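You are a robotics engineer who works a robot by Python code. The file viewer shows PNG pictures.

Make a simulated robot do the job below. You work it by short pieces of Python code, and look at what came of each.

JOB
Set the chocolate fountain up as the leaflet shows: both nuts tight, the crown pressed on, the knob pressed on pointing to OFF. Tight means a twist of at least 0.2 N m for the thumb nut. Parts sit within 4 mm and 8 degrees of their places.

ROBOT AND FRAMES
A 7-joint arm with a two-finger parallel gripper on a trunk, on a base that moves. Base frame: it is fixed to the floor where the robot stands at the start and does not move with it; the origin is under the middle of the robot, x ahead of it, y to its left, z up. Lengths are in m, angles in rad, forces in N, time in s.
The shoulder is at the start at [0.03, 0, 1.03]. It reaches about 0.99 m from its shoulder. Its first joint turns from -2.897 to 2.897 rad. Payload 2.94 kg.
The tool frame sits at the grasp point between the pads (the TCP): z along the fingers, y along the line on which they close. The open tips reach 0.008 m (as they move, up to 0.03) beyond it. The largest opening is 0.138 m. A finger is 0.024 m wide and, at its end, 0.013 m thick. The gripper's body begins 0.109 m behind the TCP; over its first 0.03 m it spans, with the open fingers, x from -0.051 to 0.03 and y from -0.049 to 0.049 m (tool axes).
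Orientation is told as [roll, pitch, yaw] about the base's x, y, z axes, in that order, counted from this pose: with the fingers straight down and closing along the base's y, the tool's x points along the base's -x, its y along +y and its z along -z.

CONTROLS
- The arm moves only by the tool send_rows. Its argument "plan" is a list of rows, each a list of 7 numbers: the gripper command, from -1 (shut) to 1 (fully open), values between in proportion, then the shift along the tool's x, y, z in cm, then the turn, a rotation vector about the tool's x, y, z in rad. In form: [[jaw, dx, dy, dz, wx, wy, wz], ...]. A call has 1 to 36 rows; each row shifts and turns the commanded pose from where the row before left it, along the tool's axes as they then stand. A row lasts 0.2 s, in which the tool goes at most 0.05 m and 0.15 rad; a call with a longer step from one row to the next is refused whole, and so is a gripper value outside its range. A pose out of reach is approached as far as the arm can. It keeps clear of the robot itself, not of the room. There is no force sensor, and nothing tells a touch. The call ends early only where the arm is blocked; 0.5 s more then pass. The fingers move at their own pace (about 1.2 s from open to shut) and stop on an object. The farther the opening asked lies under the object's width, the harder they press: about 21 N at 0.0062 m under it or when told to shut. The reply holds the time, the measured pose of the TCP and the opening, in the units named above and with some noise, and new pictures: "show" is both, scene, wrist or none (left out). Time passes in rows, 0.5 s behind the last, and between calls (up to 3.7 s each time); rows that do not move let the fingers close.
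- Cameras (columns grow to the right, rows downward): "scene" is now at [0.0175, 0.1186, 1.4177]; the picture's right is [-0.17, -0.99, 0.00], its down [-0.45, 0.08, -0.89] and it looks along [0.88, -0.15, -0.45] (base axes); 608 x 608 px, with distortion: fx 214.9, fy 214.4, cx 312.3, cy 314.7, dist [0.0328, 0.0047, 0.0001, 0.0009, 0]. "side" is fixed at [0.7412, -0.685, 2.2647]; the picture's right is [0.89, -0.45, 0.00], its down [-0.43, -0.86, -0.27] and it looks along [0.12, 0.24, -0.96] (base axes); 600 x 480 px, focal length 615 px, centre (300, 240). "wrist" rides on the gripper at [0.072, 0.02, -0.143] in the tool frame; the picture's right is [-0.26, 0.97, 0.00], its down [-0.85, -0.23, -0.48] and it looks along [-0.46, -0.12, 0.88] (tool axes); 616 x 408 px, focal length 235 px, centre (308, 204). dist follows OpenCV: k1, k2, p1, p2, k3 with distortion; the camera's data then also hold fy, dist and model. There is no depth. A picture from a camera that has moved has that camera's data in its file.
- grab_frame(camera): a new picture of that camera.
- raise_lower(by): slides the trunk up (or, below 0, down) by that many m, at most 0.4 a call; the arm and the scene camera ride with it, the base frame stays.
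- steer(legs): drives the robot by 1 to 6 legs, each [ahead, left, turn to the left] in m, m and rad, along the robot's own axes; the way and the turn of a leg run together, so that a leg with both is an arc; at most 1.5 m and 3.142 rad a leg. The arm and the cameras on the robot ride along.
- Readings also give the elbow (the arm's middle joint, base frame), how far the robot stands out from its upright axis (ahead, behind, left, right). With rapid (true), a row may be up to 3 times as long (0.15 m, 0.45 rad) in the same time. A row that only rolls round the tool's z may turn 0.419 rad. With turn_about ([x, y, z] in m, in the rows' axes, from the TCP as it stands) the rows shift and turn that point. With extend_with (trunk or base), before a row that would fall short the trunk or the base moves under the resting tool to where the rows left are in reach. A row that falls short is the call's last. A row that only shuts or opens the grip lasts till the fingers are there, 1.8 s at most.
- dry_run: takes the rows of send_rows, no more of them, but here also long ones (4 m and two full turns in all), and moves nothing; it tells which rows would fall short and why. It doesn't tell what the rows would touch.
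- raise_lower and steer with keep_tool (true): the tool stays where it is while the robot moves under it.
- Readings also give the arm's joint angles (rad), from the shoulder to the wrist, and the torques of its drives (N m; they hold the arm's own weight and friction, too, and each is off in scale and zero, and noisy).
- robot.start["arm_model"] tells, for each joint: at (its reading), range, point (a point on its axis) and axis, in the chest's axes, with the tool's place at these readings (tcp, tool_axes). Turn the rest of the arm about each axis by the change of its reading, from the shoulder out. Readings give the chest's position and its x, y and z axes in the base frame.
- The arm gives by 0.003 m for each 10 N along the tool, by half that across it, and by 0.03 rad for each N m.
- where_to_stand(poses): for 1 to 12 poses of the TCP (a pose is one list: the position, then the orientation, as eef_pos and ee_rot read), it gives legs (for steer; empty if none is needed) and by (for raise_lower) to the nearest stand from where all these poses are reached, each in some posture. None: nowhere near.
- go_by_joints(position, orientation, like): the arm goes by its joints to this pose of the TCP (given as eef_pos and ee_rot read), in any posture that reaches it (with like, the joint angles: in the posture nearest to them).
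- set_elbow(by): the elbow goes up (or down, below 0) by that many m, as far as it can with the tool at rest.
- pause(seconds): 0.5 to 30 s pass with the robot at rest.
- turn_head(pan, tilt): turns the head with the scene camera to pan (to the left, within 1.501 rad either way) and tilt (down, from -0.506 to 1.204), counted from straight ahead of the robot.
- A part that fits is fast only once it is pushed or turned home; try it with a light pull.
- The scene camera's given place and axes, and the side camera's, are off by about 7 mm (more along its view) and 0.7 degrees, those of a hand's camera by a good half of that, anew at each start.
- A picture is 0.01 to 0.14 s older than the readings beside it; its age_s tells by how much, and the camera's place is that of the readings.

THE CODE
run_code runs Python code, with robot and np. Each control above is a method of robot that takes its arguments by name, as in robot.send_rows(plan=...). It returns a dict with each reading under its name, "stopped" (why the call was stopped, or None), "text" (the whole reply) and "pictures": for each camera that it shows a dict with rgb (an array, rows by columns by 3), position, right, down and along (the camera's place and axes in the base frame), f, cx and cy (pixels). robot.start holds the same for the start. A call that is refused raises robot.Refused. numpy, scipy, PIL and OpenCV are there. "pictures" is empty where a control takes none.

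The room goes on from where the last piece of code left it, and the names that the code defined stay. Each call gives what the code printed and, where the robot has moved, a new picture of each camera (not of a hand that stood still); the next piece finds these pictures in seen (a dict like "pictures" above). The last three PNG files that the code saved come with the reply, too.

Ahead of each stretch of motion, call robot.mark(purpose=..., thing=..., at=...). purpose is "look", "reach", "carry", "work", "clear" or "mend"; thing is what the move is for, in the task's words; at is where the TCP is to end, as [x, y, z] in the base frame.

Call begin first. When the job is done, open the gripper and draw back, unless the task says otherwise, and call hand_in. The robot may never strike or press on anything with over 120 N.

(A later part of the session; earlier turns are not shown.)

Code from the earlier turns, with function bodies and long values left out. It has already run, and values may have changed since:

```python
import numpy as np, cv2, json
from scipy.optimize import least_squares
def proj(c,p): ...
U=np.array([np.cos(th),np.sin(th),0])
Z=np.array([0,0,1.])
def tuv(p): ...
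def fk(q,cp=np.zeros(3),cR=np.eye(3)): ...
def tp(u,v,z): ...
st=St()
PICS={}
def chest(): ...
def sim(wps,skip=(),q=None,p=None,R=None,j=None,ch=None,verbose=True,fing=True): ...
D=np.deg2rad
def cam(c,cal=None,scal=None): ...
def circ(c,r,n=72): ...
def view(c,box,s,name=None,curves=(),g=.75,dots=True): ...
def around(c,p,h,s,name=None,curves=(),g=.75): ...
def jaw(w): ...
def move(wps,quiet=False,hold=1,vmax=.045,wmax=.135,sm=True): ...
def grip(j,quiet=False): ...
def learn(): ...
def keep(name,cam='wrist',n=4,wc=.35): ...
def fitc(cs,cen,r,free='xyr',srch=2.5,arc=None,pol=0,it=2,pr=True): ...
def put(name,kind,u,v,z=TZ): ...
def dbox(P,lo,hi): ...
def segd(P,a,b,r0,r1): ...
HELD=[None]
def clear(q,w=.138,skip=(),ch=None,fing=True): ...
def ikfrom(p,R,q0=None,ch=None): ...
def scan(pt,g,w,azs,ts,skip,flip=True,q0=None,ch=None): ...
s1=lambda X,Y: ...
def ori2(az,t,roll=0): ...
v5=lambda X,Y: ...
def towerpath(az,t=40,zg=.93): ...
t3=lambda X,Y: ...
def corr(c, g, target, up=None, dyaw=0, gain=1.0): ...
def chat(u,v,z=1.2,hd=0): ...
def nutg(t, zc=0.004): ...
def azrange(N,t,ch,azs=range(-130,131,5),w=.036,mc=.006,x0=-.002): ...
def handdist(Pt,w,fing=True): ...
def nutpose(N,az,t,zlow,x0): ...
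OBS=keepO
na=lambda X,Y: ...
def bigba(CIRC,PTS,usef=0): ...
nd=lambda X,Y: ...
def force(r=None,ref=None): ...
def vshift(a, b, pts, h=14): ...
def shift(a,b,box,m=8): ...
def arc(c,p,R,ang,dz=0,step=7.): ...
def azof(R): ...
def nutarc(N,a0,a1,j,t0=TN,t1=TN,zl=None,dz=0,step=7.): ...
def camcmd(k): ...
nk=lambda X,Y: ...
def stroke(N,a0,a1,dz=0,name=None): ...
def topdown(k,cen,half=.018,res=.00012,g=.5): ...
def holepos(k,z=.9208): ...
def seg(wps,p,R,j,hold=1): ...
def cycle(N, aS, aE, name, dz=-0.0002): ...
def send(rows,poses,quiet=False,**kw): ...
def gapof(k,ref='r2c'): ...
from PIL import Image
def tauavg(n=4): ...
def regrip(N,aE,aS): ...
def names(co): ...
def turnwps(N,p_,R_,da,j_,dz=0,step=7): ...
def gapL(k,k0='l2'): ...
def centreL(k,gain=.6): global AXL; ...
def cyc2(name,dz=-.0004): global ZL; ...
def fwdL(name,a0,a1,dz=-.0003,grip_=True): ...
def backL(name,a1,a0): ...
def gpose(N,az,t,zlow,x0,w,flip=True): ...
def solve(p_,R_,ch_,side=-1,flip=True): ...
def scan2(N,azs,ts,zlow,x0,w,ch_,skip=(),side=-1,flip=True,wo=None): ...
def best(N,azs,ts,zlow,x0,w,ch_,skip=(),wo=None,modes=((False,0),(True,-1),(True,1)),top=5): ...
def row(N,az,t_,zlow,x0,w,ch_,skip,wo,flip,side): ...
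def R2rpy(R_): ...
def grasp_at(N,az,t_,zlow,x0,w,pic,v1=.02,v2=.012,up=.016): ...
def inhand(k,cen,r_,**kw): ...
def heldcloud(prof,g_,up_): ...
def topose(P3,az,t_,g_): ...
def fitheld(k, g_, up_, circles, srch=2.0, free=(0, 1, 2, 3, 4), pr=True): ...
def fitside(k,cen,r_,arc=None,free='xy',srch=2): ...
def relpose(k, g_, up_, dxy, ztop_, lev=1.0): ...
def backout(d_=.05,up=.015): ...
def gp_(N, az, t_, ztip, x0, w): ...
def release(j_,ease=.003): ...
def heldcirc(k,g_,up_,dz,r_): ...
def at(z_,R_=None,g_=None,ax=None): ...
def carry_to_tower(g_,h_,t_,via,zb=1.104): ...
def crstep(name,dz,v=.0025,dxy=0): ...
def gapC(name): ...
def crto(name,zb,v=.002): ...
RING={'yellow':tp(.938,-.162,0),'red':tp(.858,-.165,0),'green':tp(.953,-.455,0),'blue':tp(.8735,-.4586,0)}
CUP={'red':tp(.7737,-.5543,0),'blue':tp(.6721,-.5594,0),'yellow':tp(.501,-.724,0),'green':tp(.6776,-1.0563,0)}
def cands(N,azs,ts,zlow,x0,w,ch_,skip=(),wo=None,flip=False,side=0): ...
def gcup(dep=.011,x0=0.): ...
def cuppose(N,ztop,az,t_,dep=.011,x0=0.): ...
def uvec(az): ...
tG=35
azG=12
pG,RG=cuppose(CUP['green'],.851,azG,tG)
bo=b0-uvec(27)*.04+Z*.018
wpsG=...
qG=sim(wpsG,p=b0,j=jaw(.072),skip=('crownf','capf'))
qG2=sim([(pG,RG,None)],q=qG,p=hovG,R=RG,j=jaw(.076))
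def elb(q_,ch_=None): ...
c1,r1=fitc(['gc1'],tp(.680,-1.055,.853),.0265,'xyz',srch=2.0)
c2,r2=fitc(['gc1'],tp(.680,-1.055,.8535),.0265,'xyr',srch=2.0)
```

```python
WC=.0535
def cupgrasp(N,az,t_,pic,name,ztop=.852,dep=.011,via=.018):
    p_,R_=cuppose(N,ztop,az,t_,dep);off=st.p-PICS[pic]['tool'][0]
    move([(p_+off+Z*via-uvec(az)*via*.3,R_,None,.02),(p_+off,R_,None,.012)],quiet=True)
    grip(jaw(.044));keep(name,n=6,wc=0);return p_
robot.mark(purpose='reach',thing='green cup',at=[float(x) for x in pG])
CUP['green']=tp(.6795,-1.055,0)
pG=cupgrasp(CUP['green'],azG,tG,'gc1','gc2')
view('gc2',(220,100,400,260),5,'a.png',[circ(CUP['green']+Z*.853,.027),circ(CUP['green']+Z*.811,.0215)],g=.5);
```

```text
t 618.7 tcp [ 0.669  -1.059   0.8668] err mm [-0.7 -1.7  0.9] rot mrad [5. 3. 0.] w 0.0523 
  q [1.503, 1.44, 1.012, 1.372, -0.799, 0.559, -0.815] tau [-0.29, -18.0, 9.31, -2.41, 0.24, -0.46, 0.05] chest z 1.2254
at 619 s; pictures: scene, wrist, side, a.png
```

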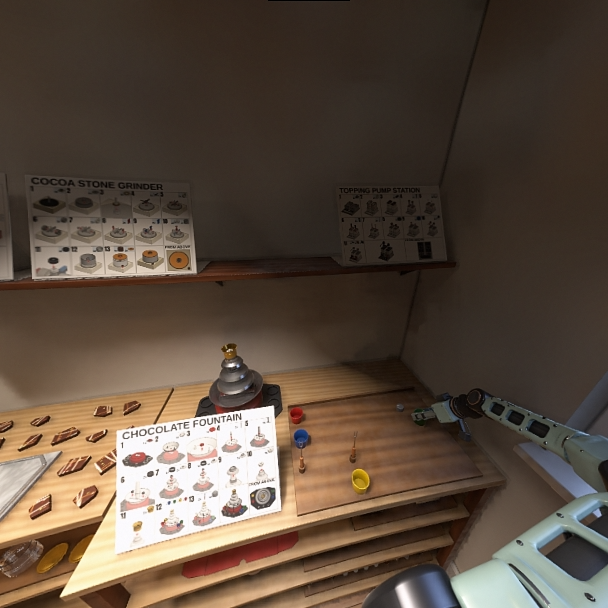

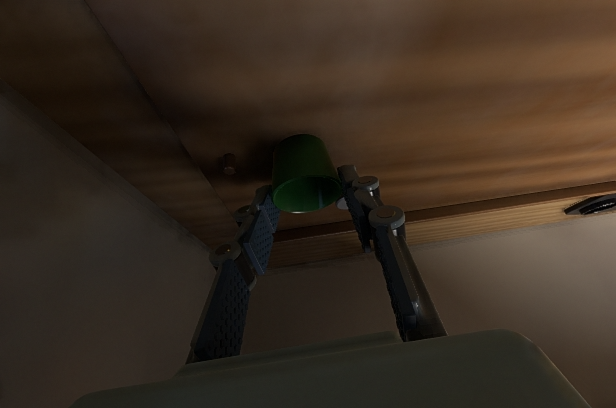

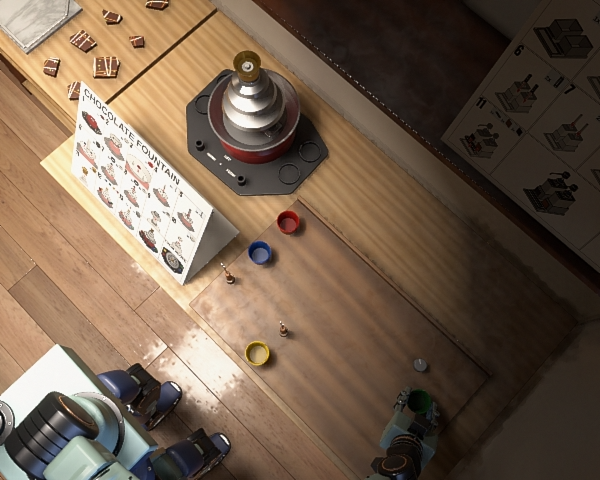

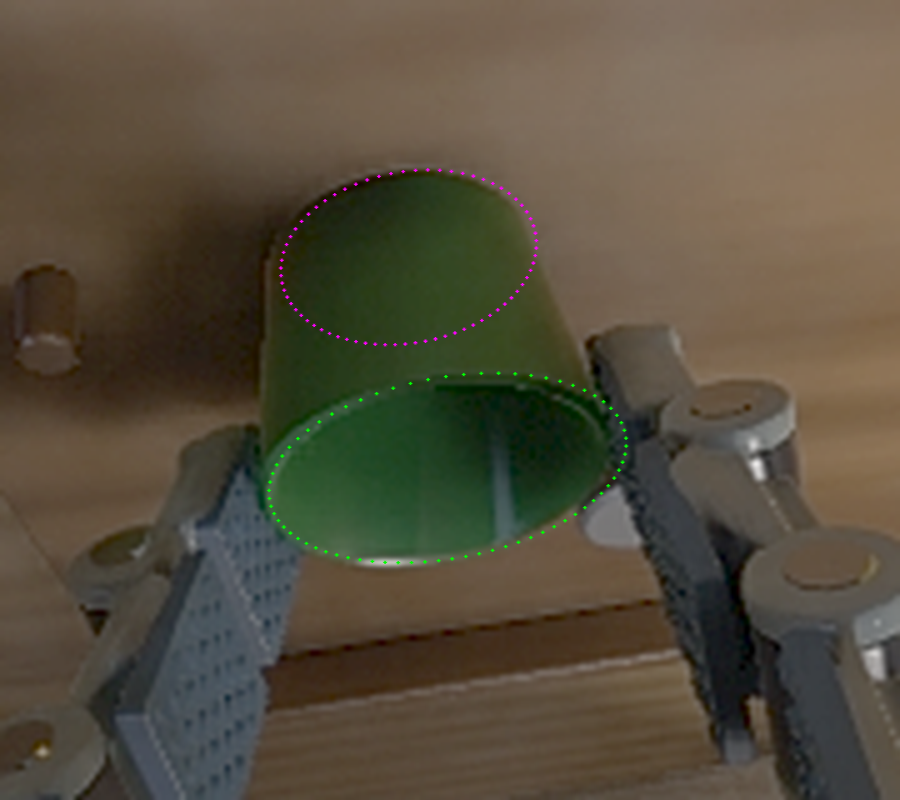

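```python
def cupinhand(k,g0=None,up0=None,free=(0,1),pr=True):
    pt,Rt=PICS[k]['tool']
    if g0 is None: g0=gcup()+Rt.T@Z*.001
    if up0 is None: up0=Rt.T@Z
    return fitheld(k,g0,up0,[(0,.0268,[(70,290)]),(-.042,.0225,[(-70,70)])],srch=2.5,free=free,pr=pr)
pt,Rt=PICS['gc2']['tool']
gK,upK=cupinhand('gc2',Rt.T@(CUP['green']+Z*.853-pt))
print(gcup()*1e3)
CUPPROF=[(0.0,-.042),(.0225,-.042),(.0268,0.)]
HELD[0]=heldcloud(CUPPROF,gK,upK);OBS.pop('green')
azP=50
pP,RP=topose(RING['green']+Z*.854,azP,tG,gK)
pre=pP+Z*.03-uvec(65)*.045
w_=[(st.p+Z*.05,st.R,None,.03),(tp(.80,-.80,.965),ori2(30,tG),None),(pP+Z*.065-uvec(65)*.11,RP,None),(pre,RP,None,.025)]
q_=sim(w_)
sim([(pP+Z*.012-uvec(65)*.006,RP,None),(pP,RP,None)],q=q_,p=pre,R=RP)
view('gc2',(220,100,400,260),5,'a.png',[heldcirc('gc2',gK,upK,0,.0268),heldcirc('gc2',gK,upK,-.042,.0225)],g=.5);
```

```text
gc2 g [-1.6 -0.2 18. ] up(world uv, deg) [-0. -0.] inl 52/77
[ 0.    0.   18.47]
n 33 ikerr 0.0000 q [ 0.4   1.5   1.07  0.96 -0.84  0.67 -0.64] limit margin 0.56 clear [((0.033, 3), 'knob'), ((0.044, 0), 'table'), ((0.046, 32), 'bowl'), ((0.053, 26), 'rim'), ((0.057, 32), 'motor')]
n 4 ikerr 0.0000 q [ 0.25  1.61  1.09  0.73 -0.83  0.71 -0.68] limit margin 0.45 clear [((0.019, 3), 'motor'), ((0.02, 2), 'bowl'), ((0.021, 3), 'table'), ((0.047, 3), 'flange'), ((0.053, 3), 'nut1'), ((0.053, 3), 'studR')]
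at 619 s; pictures: a.png
```

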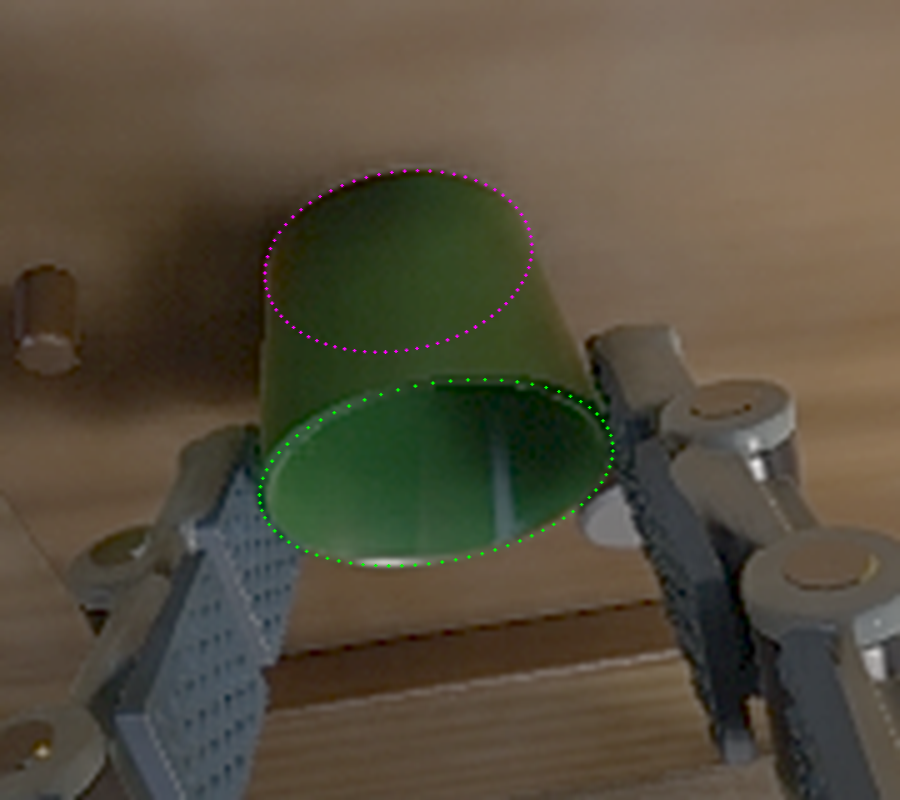

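```python
for h_,b_ in[(.03,.012),(.026,.01),(.022,.008)]:
    pre=pP+Z*h_-uvec(75)*b_
    w_=[(st.p+Z*.05,st.R,None,.03),(tp(.80,-.80,.965),ori2(30,tG),None),(pP+Z*.065-uvec(70)*.09,RP,None),(pre,RP,None,.02)]
    q_=sim(w_);sim([(pP+Z*.01,RP,None),(pP,RP,None)],q=q_,p=pre,R=RP)
```

```text
n 36 ikerr 0.0000 q [ 0.3   1.54  1.08  0.82 -0.82  0.71 -0.65] limit margin 0.52 clear [((0.018, 35), 'bowl'), ((0.032, 35), 'motor'), ((0.033, 3), 'knob'), ((0.044, 0), 'table'), ((0.051, 35), 'flange'), ((0.057, 26), 'rim')]
n 3 ikerr 0.0000 q [ 0.25  1.6   1.09  0.73 -0.82  0.7  -0.69] limit margin 0.45 clear [((0.016, 1), 'bowl'), ((0.019, 2), 'motor'), ((0.021, 2), 'table'), ((0.044, 1), 'flange'), ((0.049, 1), 'nut1'), ((0.053, 2), 'studR')]
n 36 ikerr 0.0000 q [ 0.3   1.55  1.08  0.81 -0.82  0.71 -0.65] limit margin 0.51 clear [((0.018, 35), 'bowl'), ((0.029, 35), 'motor'), ((0.033, 3), 'knob'), ((0.044, 0), 'table'), ((0.051, 35), 'flange'), ((0.056, 35), 'nut1')]
n 2 ikerr 0.0000 q [ 0.25  1.6   1.09  0.73 -0.82  0.7  -0.69] limit margin 0.45 clear [((0.016, 0), 'bowl'), ((0.019, 1), 'motor'), ((0.021, 1), 'table'), ((0.044, 0), 'flange'), ((0.049, 0), 'nut1'), ((0.053, 1), 'studR')]
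n 36 ikerr 0.0000 q [ 0.29  1.56  1.08  0.8  -0.82  0.71 -0.66] limit margin 0.50 clear [((0.018, 35), 'bowl'), ((0.026, 35), 'motor'), ((0.033, 3), 'knob'), ((0.043, 35), 'table'), ((0.05, 35), 'flange'), ((0.055, 35), 'nut1')]
n 2 ikerr 0.0000 q [ 0.25  1.6   1.09  0.73 -0.82  0.7  -0.69] limit margin 0.45 clear [((0.016, 0), 'bowl'), ((0.019, 1), 'motor'), ((0.021, 1), 'table'), ((0.044, 0), 'flange'), ((0.049, 0), 'nut1'), ((0.053, 1), 'studR')]
at 619 s; pictures: none, as the robot has not moved
```

```python
pre=pP+Z*.03-uvec(75)*.012
w_=[(st.p+Z*.05,st.R,None,.03),(tp(.80,-.80,.965),ori2(30,tG),None),(pP+Z*.065-uvec(70)*.09,RP,None),(pre,RP,None,.02)]
robot.mark(purpose='carry',thing='green cup',at=[float(x) for x in pP])
move(w_);learn()
keep('gc3',n=6)
view('gc3',(200,40,420,240),5,'a.png',[heldcirc('gc3',gK,upK,0,.0268),heldcirc('gc3',gK,upK,-.042,.0225),circ(RING['green']+Z*.816,.026)],g=.6);
```

```text
t 623.9 tcp [ 0.9413 -0.4762  0.8993] err mm [-0.9 -0.8  1.5] rot mrad [-1. -3. -0.] w 0.0523 
  q [0.311, 1.52, 1.058, 0.846, -0.805, 0.696, -0.646] tau [-0.43, -20.64, 7.83, -3.56, 0.22, -0.7, -0.02] chest z 1.2241
at 624 s; pictures: scene, wrist, side, a.png
```

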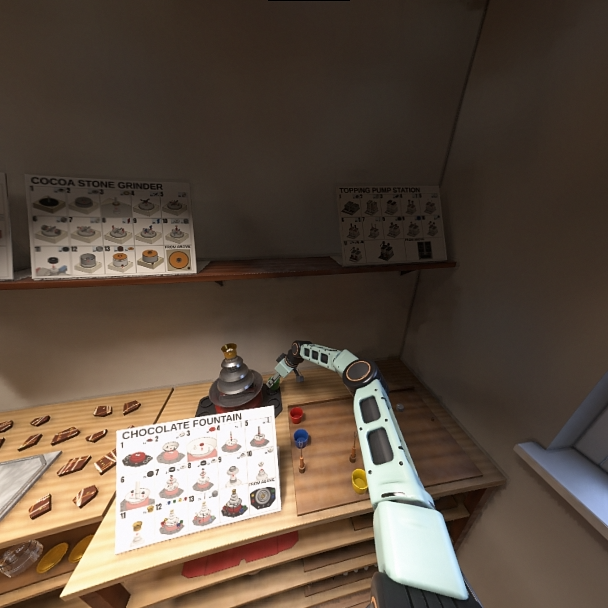

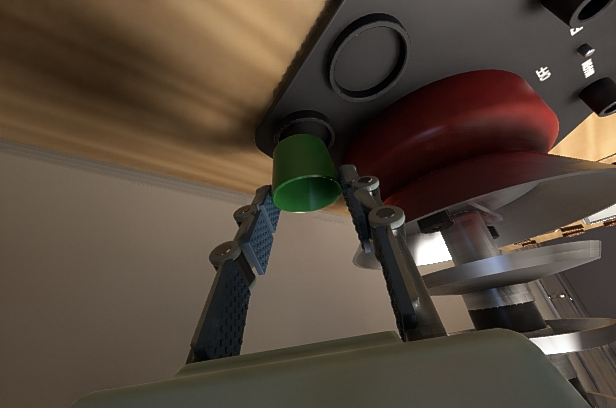

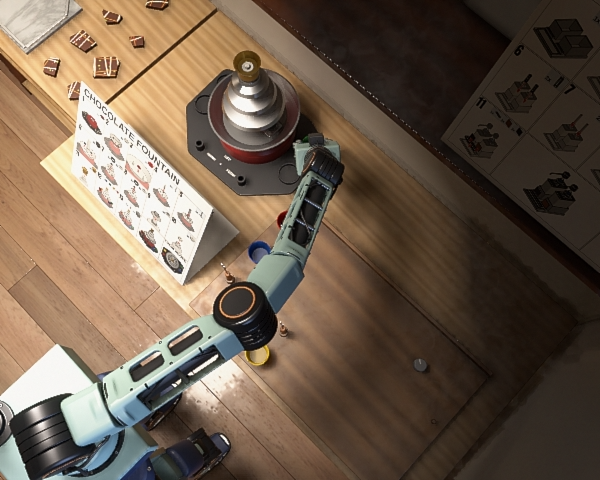

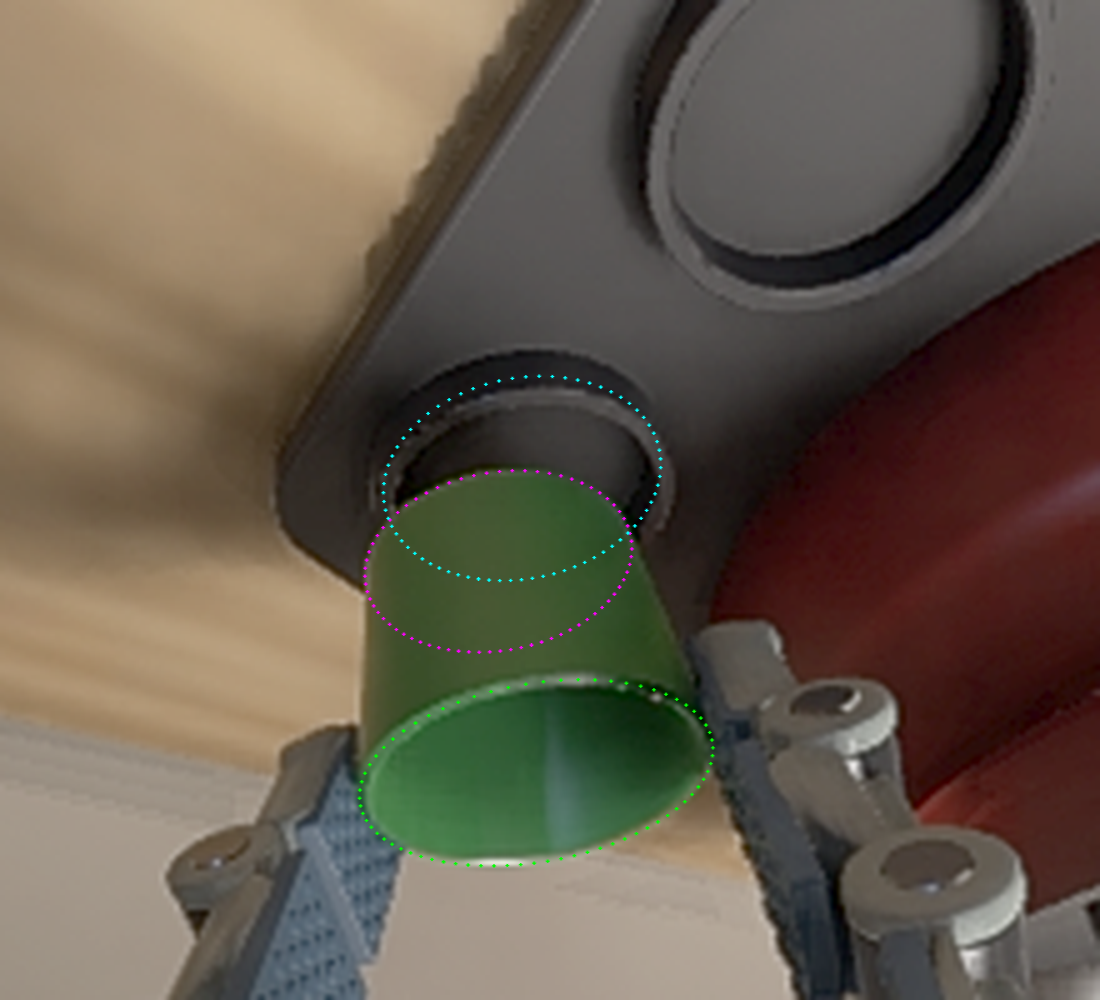

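```python
zr=.819
box=(315,0,425,115)
view('gc3',box,9,'a.png',[circ(RING['blue']+Z*zr,.024),circ(RING['blue']+Z*zr,.027),circ(RING['blue']+Z*.812,.024)],g=.55)
ims=[around(k,tp(.915,-.457,.815),45,7,None,[circ(RING['blue']+Z*zr,.027,36),circ(RING['green']+Z*zr,.027,36)],g=.55) for k in('cx0','wc4')]
Image.fromarray(np.hstack(ims)).save('b.png')
```

```text
box (np.int64(135), np.int64(-21)) s 7
box (np.int64(142), np.int64(-24)) s 7
at 624 s; pictures: a.png, b.png
```

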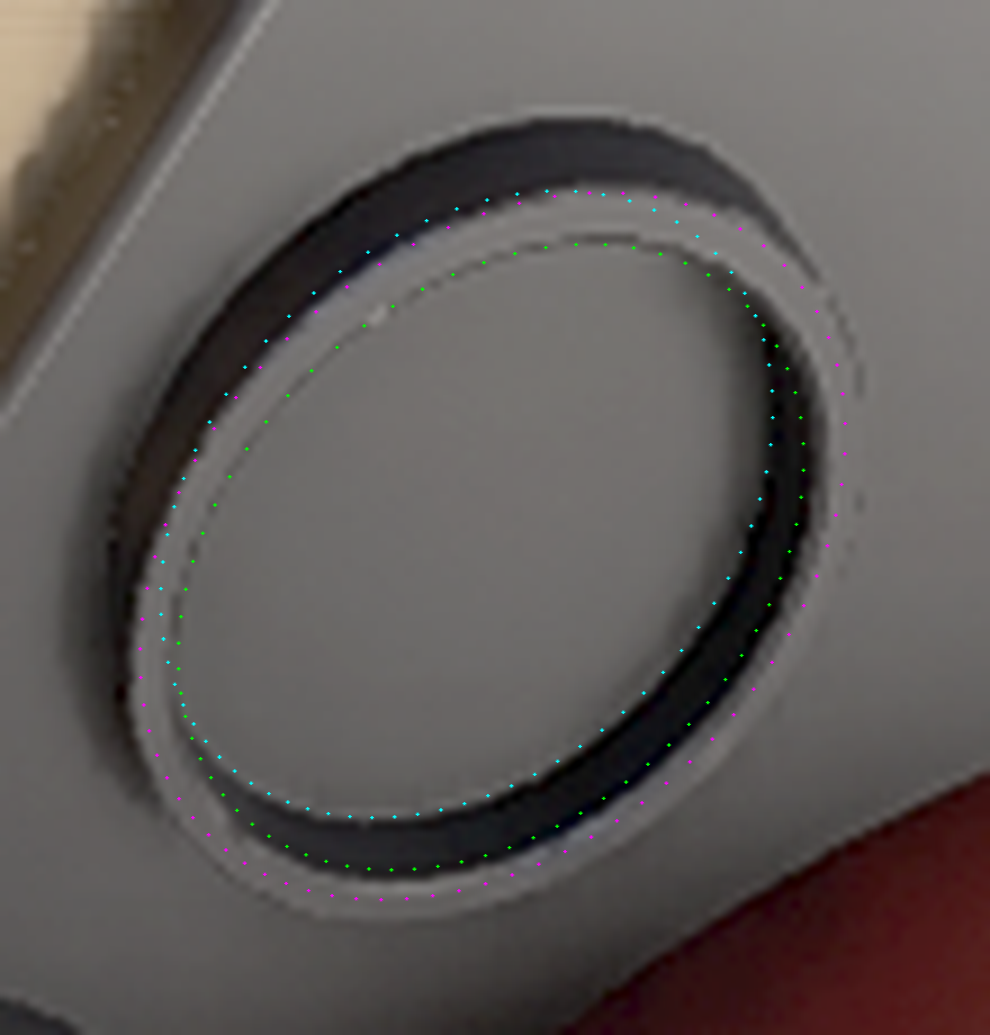

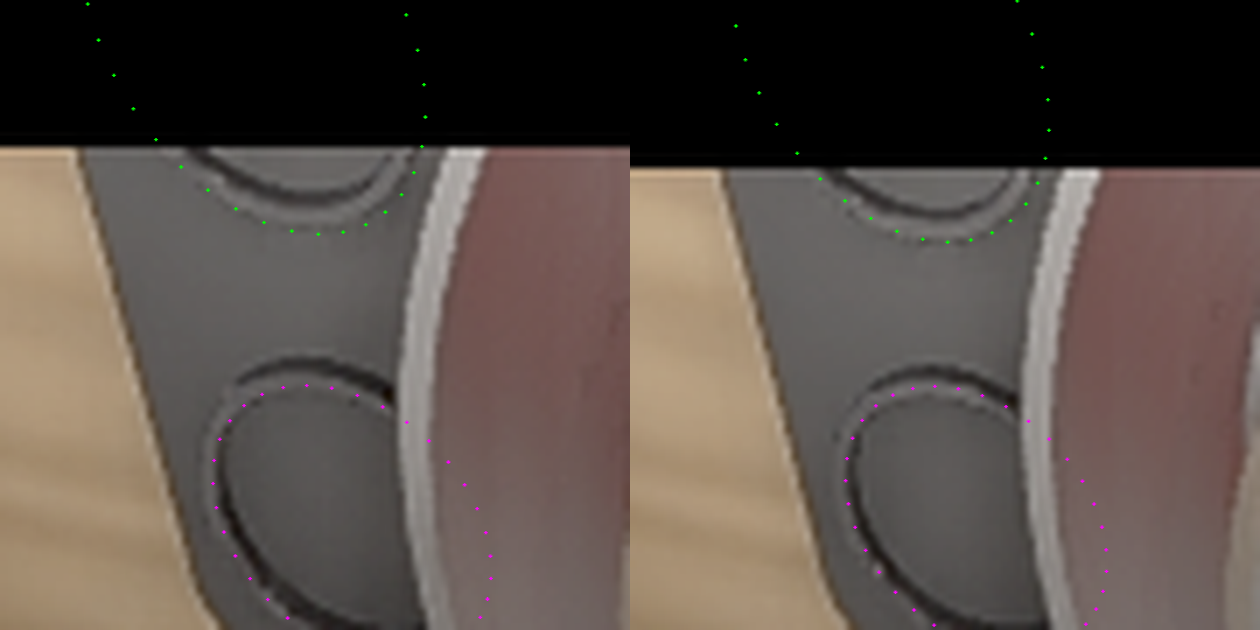

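```python
def edgepts(k,cen,r_,arcs,sr,n_=Z,thr=.25,step=4):
    cc=cam(k);e1=cc['position']-cen;e1=e1-n_*(e1@n_);e1/=np.linalg.norm(e1);e2=np.cross(n_,e1)
    a=np.concatenate([np.linspace(D(x),D(y),max(4,int(abs(y-x)/step))) for x,y in arcs]);e=np.cos(a)[:,None]*e1+np.sin(a)[:,None]*e2
    uv=proj(cc,cen+r_*e);tn=proj(cc,cen+r_*e+1e-4*np.cross(n_,e))-uv;tn/=np.linalg.norm(tn,axis=1)[:,None];nn=np.c_[tn[:,1],-tn[:,0]]
    s=np.arange(-sr-.5,sr+.51,.125);img=np.sqrt(np.asarray(cc['rgb']).astype(np.float32)+4);prof=0
    for dt in(-.7,0,.7):
        xy=(uv[:,None]+nn[:,None]*s[None,:,None]+tn[:,None]*dt).astype(np.float32);prof=prof+cv2.remap(img,xy[...,0],xy[...,1],cv2.INTER_CUBIC)/3
    gr=np.linalg.norm(prof[:,8:]-prof[:,:-8],axis=2);kk=gr.argmax(1);ok=(kk>0)&(kk<gr.shape[1]-1)&(gr.max(1)>thr)&(uv[:,1]>4)&(uv[:,0]>4)&(uv[:,0]<612)
    E=(uv+nn*s[4:-4][kk][:,None])[ok]
    return cc,np.array(cc['right'])*((E[:,0]-cc['cx'])/cc['f'])[:,None]+np.array(cc['down'])*((E[:,1]-cc['cy'])/cc['f'])[:,None]+np.array(cc['along'])
def fitmodel(x0,model,free,srch=2.5,it=3,pr=True):
    # model(x)-> list of (pic, centre, r, arcs)
    x=np.array(x0,float)
    for i in range(it):
        ob=[edgepts(k,c_,r_,arcs,srch if i==0 else min(srch,1.3)) for k,c_,r_,arcs in model(x)]
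        def res(y):
            xx=x.copy();xx[free]=y;o=[]
            for (k,c_,r_,arcs),(cc,d) in zip(model(xx),ob):
                t=(c_[2]-cc['position'][2])/d[:,2];P_=cc['position']+d*t[:,None];o.append((np.linalg.norm(P_-c_,axis=1)-r_)*cc['f']/t)
            return np.concatenate(o)
        s=least_squares(res,x[free],loss='cauchy',f_scale=.3,x_scale=.001);x[free]=s.x
    if pr: print(np.round(x,4),'inl %d/%d'%((np.abs(s.fun)<.5).sum(),len(s.fun)))
    return x
def ringc(k,u,v,zt,h,ri,ro,near=True,far=True,na=65):
    c_=tp(u,v,zt);o=[]
    if near: o+=[(k,c_,ro,[(-na,na)]),(k,c_-Z*h,ro,[(-na,na)])]
    if far: o+=[(k,c_,ri,[(115,245)]),(k,c_-Z*h,ri,[(130,230)])]
    return o
def m1_(x): return ringc('gc3',x[0],x[1],*x[4:8])+ringc('gc3',x[2],x[3],*x[4:8],far=False)
for zt in(.816,.819):
    dd=(.819-zt)
    x=fitmodel([.8738+dd*.3,-.4584+dd*.8,.9555+dd*.8,-.4535+dd*.9,zt,.0078,.0246,.0279],m1_,[0,1,2,3,5,6,7]);print('  spacing',np.hypot(x[2]-x[0],x[3]-x[1]),np.degrees(np.arctan2(x[3]-x[1],x[2]-x[0])))
xr=x
def m2_(x): return m1_(x)+sum([ringc(k,x[2],x[3],*x[4:8],far=False,na=50)+[(k,tp(x[2],x[3],x[4]),x[6],[(200,260),(100,160)])] for k in('cx0','wc4','cr5','ts5')],[])
x=fitmodel(xr,m2_,list(range(8)),srch=1.5)
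cur=[circ(c_,r_,48) for k,c_,r_,a_ in m1_(x)]
view('gc3',(260,0,425,165),6.5,'a.png',cur,g=.55);
```

```text
[ 0.8746 -0.4555  0.957  -0.4519  0.816   0.0089  0.025   0.0287] inl 148/182
  spacing 0.08245730144528063 2.5073537887994544
[ 0.8739 -0.4577  0.9547 -0.4542  0.819   0.0087  0.0245  0.0283] inl 159/182
  spacing 0.08088887973842127 2.4830266769327554
[ 0.8733 -0.4592  0.9531 -0.4557  0.8209  0.0086  0.0242  0.0278] inl 258/365
at 624 s; pictures: a.png
```

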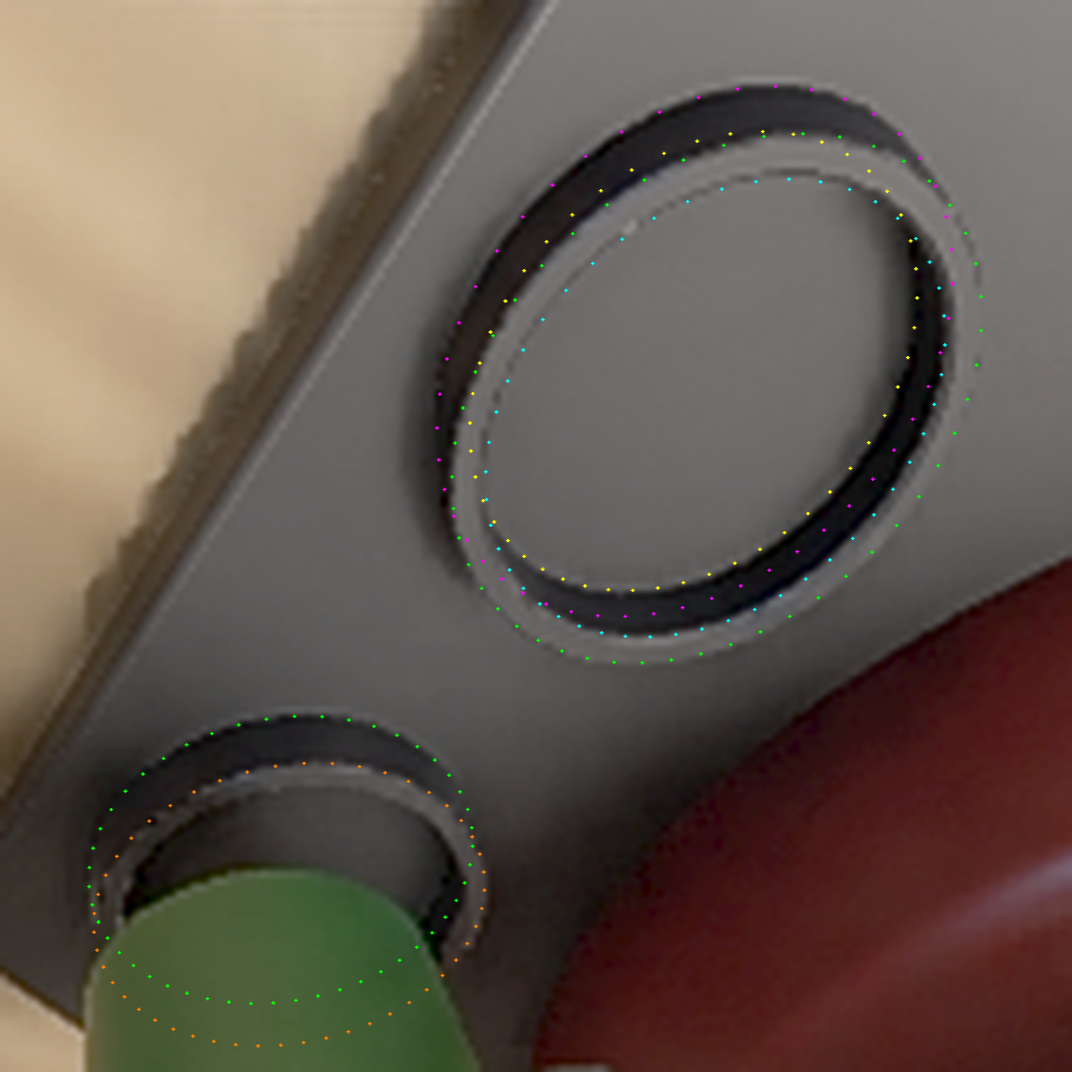

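```python
RG_=x[4:8].copy();RING['green']=tp(x[2],x[3],0);RING['blue']=tp(x[0],x[1],0)
gK,upK=cupinhand('gc3',gK,upK,free=(0,1,3))
def cupto(k,ring,zb,lev=1.):
    pt,Rt=PICS[k]['tool'];gb_=gK-upK*.042;return relpose(k,gb_,upK,(ring-(pt+Rt@gb_))*[1,1,0],zb,lev)
p1,R1=cupto('gc3',RING['green'],.8245)
move([(p1+Z*.008,R1,None,.012),(p1,R1,None,.008)])
keep('gc4',n=6,wc=0)
pt,Rt=PICS['gc4']['tool'];print('cup bottom',tuv(pt+Rt@(gK-upK*.042)),tuv(RING['green']))
def m3_(x): return ringc('gc4',x[0],x[1],*x[4:8])+ringc('gc4',x[2],x[3],*x[4:8],far=False)
x4=fitmodel(x,m3_,[0,1,2,3]);
view('gc4',(250,100,360,220),9,'a.png',[heldcirc('gc4',gK,upK,0,.0268),heldcirc('gc4',gK,upK,-.042,.0225),circ(tp(x4[2],x4[3],x4[4]),x4[6]),circ(tp(x4[2],x4[3],x4[4]),x4[7])],g=.55);
```

```text
gc3 g [-2.2  0.4 18.4] up(world uv, deg) [1.47 2.47] inl 56/81
t 625.3 tcp [ 0.9466 -0.4657  0.8792] err mm [ 1.1 -0.2  0.4] rot mrad [-3. -1.  1.] w 0.0523 
  q [0.298, 1.583, 1.086, 0.803, -0.789, 0.656, -0.703] tau [0.3, -21.75, 7.03, -2.77, 0.19, -0.75, 0.06] chest z 1.2241
cup bottom [ 0.9546 -0.4556  0.824 ] [ 0.9531 -0.4557  0.    ]
[ 0.8735 -0.4591  0.9534 -0.4557  0.8209  0.0086  0.0242  0.0278] inl 138/176
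at 625 s; pictures: scene, wrist, side, a.png
```

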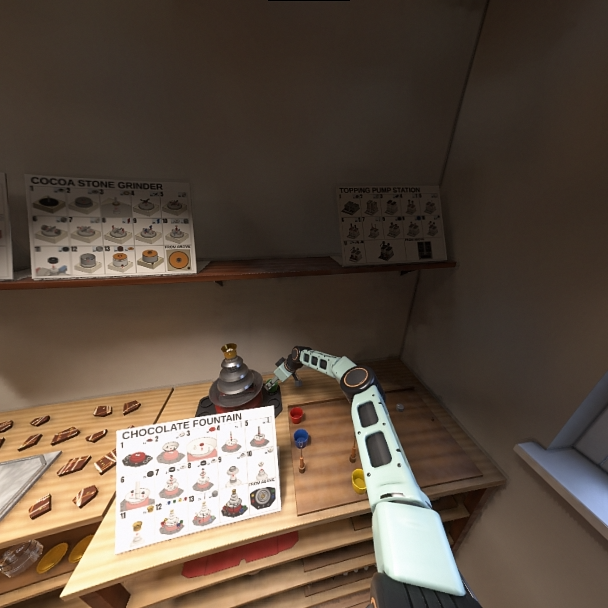

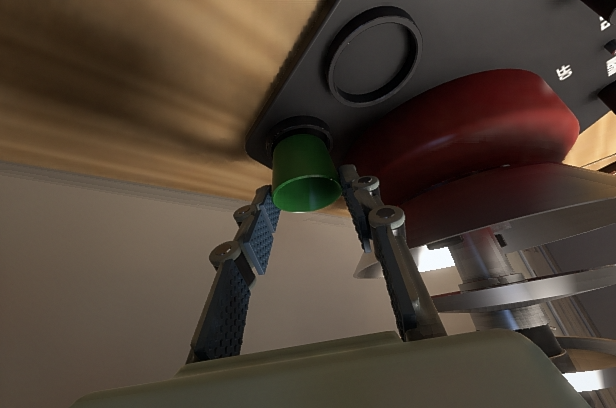

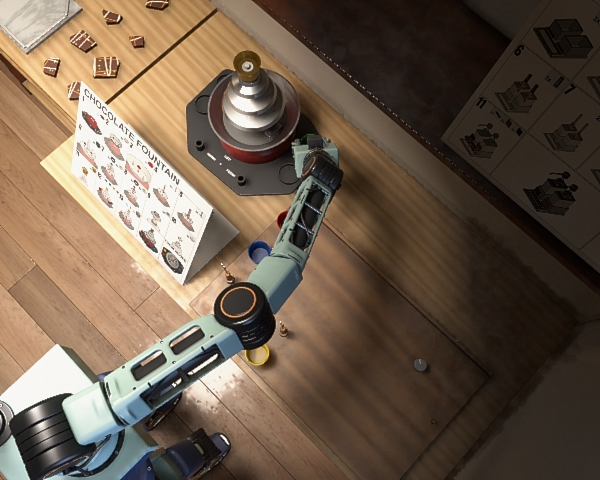

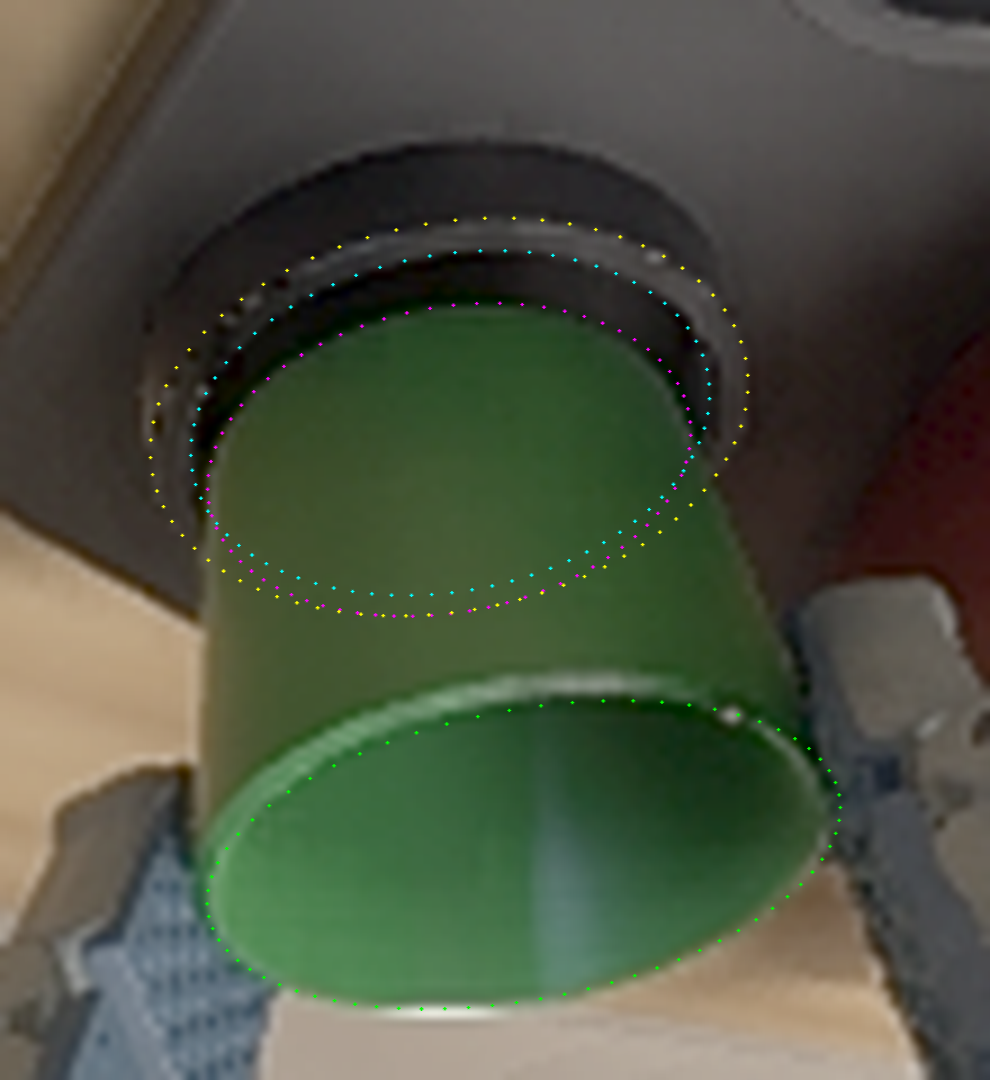

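```python
pt,Rt=PICS['gc2']['tool']
gK,upK=cupinhand('gc2',Rt.T@(CUP['green']+Z*.853-pt))
print(shift(PICS['gc3'],PICS['gc4'],(280,170,335,210)))
def cupfit(k,g0,up0,free=(0,1),srch=1.5): return fitheld(k,g0,up0,[(0,.0268,[(100,260)]),(0,.0250,[(-75,75)]),(-.042,.0222,[(-70,70)])],srch=srch,free=free)
for fr in[(0,1),(0,1,2),(0,1,3),(0,1,2,3,4)]:
    for k in('gc3','gc4'):
        g_,u_=cupfit(k,gK,upK,fr);pt,Rt=PICS[k]['tool'];print('    bottom',tuv(pt+Rt@(g_-u_*.042)))
view('gc4',(250,100,360,220),9,'a.png',[heldcirc('gc4',gK,upK,0,.0268),heldcirc('gc4',gK,upK,-.042,.0222),heldcirc('gc4',gK,upK,0,.025)],g=.55);
```

```text
gc2 g [-1.6 -0.2 18. ] up(world uv, deg) [-0. -0.] inl 52/77
[0.0944 0.0174]
gc3 g [-1.1 -0.2 17.6] up(world uv, deg) [-0.45  0.18] inl 61/105
    bottom [ 0.9492 -0.4678  0.8431]
gc4 g [-1.2 -0.1 17.7] up(world uv, deg) [-1.83 -2.17] inl 60/105
    bottom [ 0.9555 -0.4551  0.824 ]
gc3 g [-1.3 -0.3 18.6] up(world uv, deg) [-0.45  0.18] inl 67/109
    bottom [ 0.9497 -0.4672  0.8424]
gc4 g [-1.5 -0.3 19. ] up(world uv, deg) [-1.83 -2.17] inl 69/107
    bottom [ 0.9564 -0.4544  0.8231]
gc3 g [-1.1 -0.2 17.6] up(world uv, deg) [-0.22  0.45] inl 65/103
    bottom [ 0.949  -0.468   0.8431]
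gc4 g [-1.2  0.  17.7] up(world uv, deg) [-1.66 -1.97] inl 69/106
    bottom [ 0.9553 -0.4553  0.824 ]
gc3 g [-1.5 -0.2 19. ] up(world uv, deg) [-0.19  0.67] inl 78/106
    bottom [ 0.9497 -0.4673  0.8422]
gc4 g [-1.6 -0.1 19.1] up(world uv, deg) [-1.68 -1.68] inl 80/108
    bottom [ 0.9563 -0.4546  0.8231]
at 625 s; pictures: a.png
```

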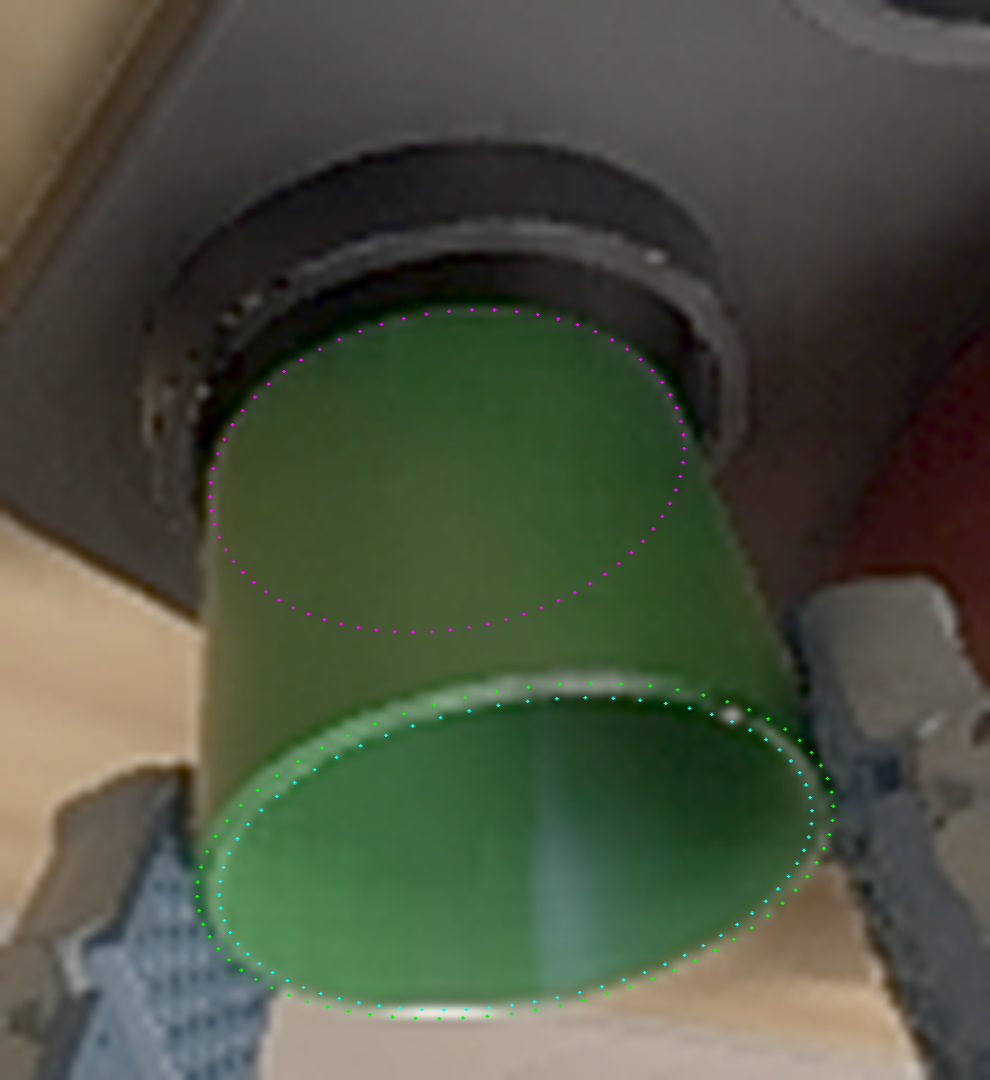

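```python
gK,upK=cupfit('gc4',gK,upK)
RING['green']=tp(x4[2],x4[3],0);RING['blue']=tp(x4[0],x4[1],0)
ref=np.array(st.last['joint torques'])
p1,R1=cupto('gc4',RING['green'],.8225)
move([(p1,R1,None,.004),(p1-Z*.0115,R1,None,.005)])
keep('gc5',n=6,wc=0)
pt,Rt=PICS['gc5']['tool'];print('cup bottom',tuv(pt+Rt@(gK-upK*.042)),tuv(RING['green']),force(st.last,ref),shift(PICS['gc4'],PICS['gc5'],(280,170,335,210)))
view('gc5',(250,100,360,220),9,'a.png',[circ(tp(x4[2],x4[3],x4[4]),x4[7])],g=.55);
```

```text
gc4 g [-1.2 -0.1 17.7] up(world uv, deg) [-1.83 -2.17] inl 60/105
t 626.7 tcp [ 0.9456 -0.4655  0.8688] err mm [ 0.4 -1.5  2.3] rot mrad [-0. -4.  0.] w 0.0523 
  q [0.253, 1.593, 1.065, 0.738, -0.789, 0.7, -0.696] tau [0.45, -21.68, 6.67, -2.76, 0.16, -0.4, 0.11] chest z 1.2241
cup bottom [ 0.9529 -0.4568  0.813 ] [ 0.9534 -0.4557  0.    ] [-1.25 -0.54  0.41 -0.09  0.08 -0.06] [-0.1077 -0.0317]
at 627 s; pictures: scene, wrist, side, a.png
```

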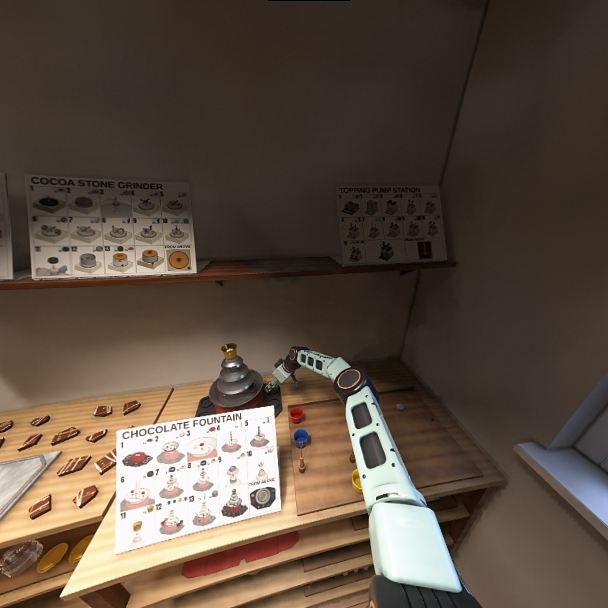

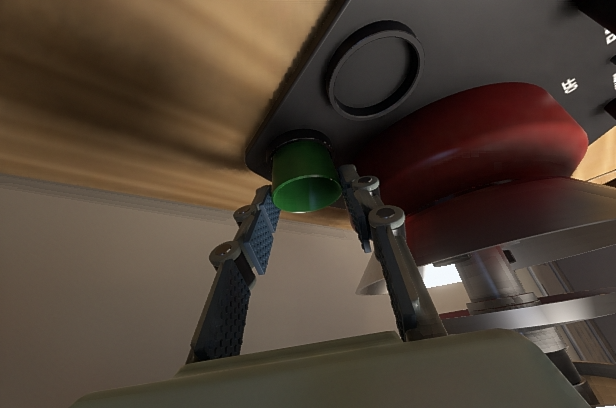

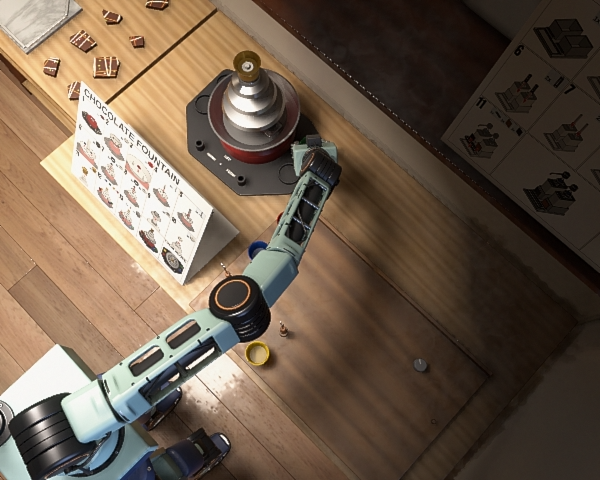

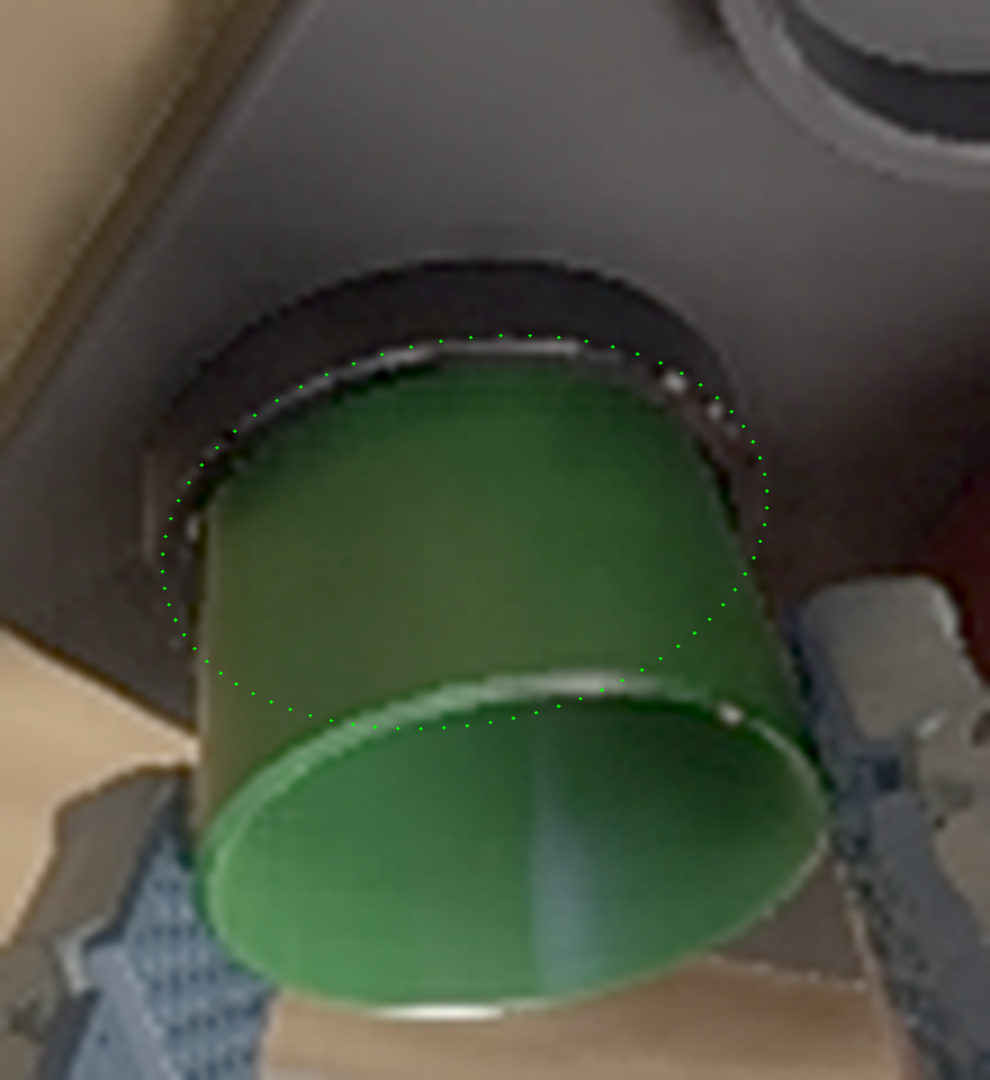

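```python
HELD[0]=None;put('greenf','cup',*tuv(RING['green'])[:2],.8123)
for azB,tB in[(60,20),(65,22),(70,25),(55,18)]:
    print(azB,tB)
    pB,RB=cuppose(CUP['blue'],.852,azB,tB)
    hovB=pB+Z*.045-uvec(azB)*.012
    bo=st.p-uvec(50)*.045+Z*.022
    wpsB=[(bo,st.R,None,.025),(tp(.82,-.58,.96),ori2(55,28),jaw(.074)),(hovB+Z*.02+U*.03,RB,None),(hovB,RB,None,.025)]
    qB=sim(wpsB,j=jaw(.067))
    qB2=sim([(pB,RB,None)],q=qB,p=hovB,R=RB,j=jaw(.074))
    HELD[0]=heldcloud(CUPPROF,gcup(),RB.T@Z)
    pP,RP=cuppose(RING['blue'],.8533,55,tB)
    pre=pP+Z*.03-uvec(75)*.005
    q_=sim([(pB+Z*.07,RB,None),(tp(.79,-.535,.945),RP,None),(pre,RP,None),(pP,RP,None)],q=qB2,p=pB,R=RB,j=jaw(WC),skip=('blue',))
    HELD[0]=None
```

```text
60 20
n 20 ikerr 0.0000 q [ 0.75  0.98  0.88  1.98 -0.95  0.45 -0.37] limit margin 0.50 clear [((0.006, 0), 'greenf'), ((0.018, 19), 'fork1'), ((0.02, 0), 'motor'), ((0.023, 0), 'bowl'), ((0.035, 19), 'blue'), ((0.038, 19), 'fork2')]
n 3 ikerr 0.0000 q [ 0.65  1.05  0.77  1.93 -1.02  0.37 -0.31] limit margin 0.60 clear [((0.009, 2), 'blue'), ((0.019, 0), 'fork1'), ((0.028, 2), 'red'), ((0.033, 2), 'fork2'), ((0.035, 2), 'leaf'), ((0.049, 2), 'table')]
n 19 ikerr 0.0000 q [ 0.24  1.41  0.91  1.   -0.85  0.81 -0.49] limit margin 0.60 clear [((0.015, 18), 'greenf'), ((0.021, 18), 'table'), ((0.024, 12), 'red'), ((0.025, 14), 'rim'), ((0.026, 16), 'bowl'), ((0.029, 3), 'fork1')]
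65 22
n 20 ikerr 0.0000 q [ 0.81  1.04  0.94  1.96 -0.94  0.49 -0.52] limit margin 0.50 clear [((0.006, 0), 'greenf'), ((0.02, 0), 'motor'), ((0.021, 19), 'fork1'), ((0.023, 0), 'bowl'), ((0.032, 19), 'fork2'), ((0.034, 19), 'blue')]
n 3 ikerr 0.0000 q [ 0.72  1.11  0.84  1.91 -1.01  0.42 -0.47] limit margin 0.62 clear [((0.009, 2), 'blue'), ((0.021, 0), 'fork1'), ((0.025, 2), 'red'), ((0.026, 2), 'fork2'), ((0.038, 2), 'leaf'), ((0.048, 2), 'table')]
n 19 ikerr 0.0000 q [ 0.27  1.41  0.91  1.04 -0.85  0.77 -0.5 ] limit margin 0.62 clear [((0.015, 18), 'greenf'), ((0.021, 18), 'table'), ((0.025, 12), 'red'), ((0.025, 14), 'rim'), ((0.027, 16), 'bowl'), ((0.029, 18), 'motor')]
70 25
n 20 ikerr 0.0000 q [ 0.88  1.12  1.    1.93 -0.93  0.54 -0.68] limit margin 0.50 clear [((0.006, 0), 'greenf'), ((0.02, 0), 'motor'), ((0.022, 19), 'fork2'), ((0.023, 0), 'bowl'), ((0.024, 19), 'fork1'), ((0.034, 19), 'blue')]
n 3 ikerr 0.0000 q [ 0.8   1.19  0.91  1.89 -0.99  0.47 -0.64] limit margin 0.65 clear [((0.009, 2), 'blue'), ((0.014, 2), 'fork2'), ((0.024, 0), 'fork1'), ((0.024, 2), 'red'), ((0.042, 2), 'leaf'), ((0.048, 2), 'table')]
n 19 ikerr 0.0000 q [ 0.31  1.41  0.93  1.09 -0.86  0.7  -0.51] limit margin 0.64 clear [((0.015, 18), 'greenf'), ((0.021, 18), 'table'), ((0.022, 0), 'fork2'), ((0.025, 12), 'red'), ((0.026, 14), 'rim'), ((0.028, 16), 'bowl')]
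55 18
n 20 ikerr 0.0000 q [ 0.69  0.93  0.83  1.99 -0.96  0.43 -0.24] limit margin 0.50 clear [((0.006, 0), 'greenf'), ((0.015, 19), 'fork1'), ((0.02, 0), 'motor'), ((0.023, 0), 'bowl'), ((0.035, 19), 'blue'), ((0.04, 19), 'leaf')]
n 3 ikerr 0.0000 q [ 0.58  1.    0.71  1.94 -1.03  0.35 -0.17] limit margin 0.59 clear [((0.009, 2), 'blue'), ((0.015, 0), 'fork1'), ((0.03, 2), 'leaf'), ((0.031, 2), 'red'), ((0.043, 2), 'fork2'), ((0.049, 2), 'table')]
n 19 ikerr 0.0000 q [ 0.21  1.42  0.9   0.95 -0.85  0.86 -0.49] limit margin 0.59 clear [((0.016, 18), 'greenf'), ((0.021, 18), 'table'), ((0.024, 12), 'red'), ((0.025, 14), 'rim'), ((0.025, 16), 'bowl'), ((0.026, 1), 'fork1')]
at 627 s; pictures: none, as the robot has not moved
```

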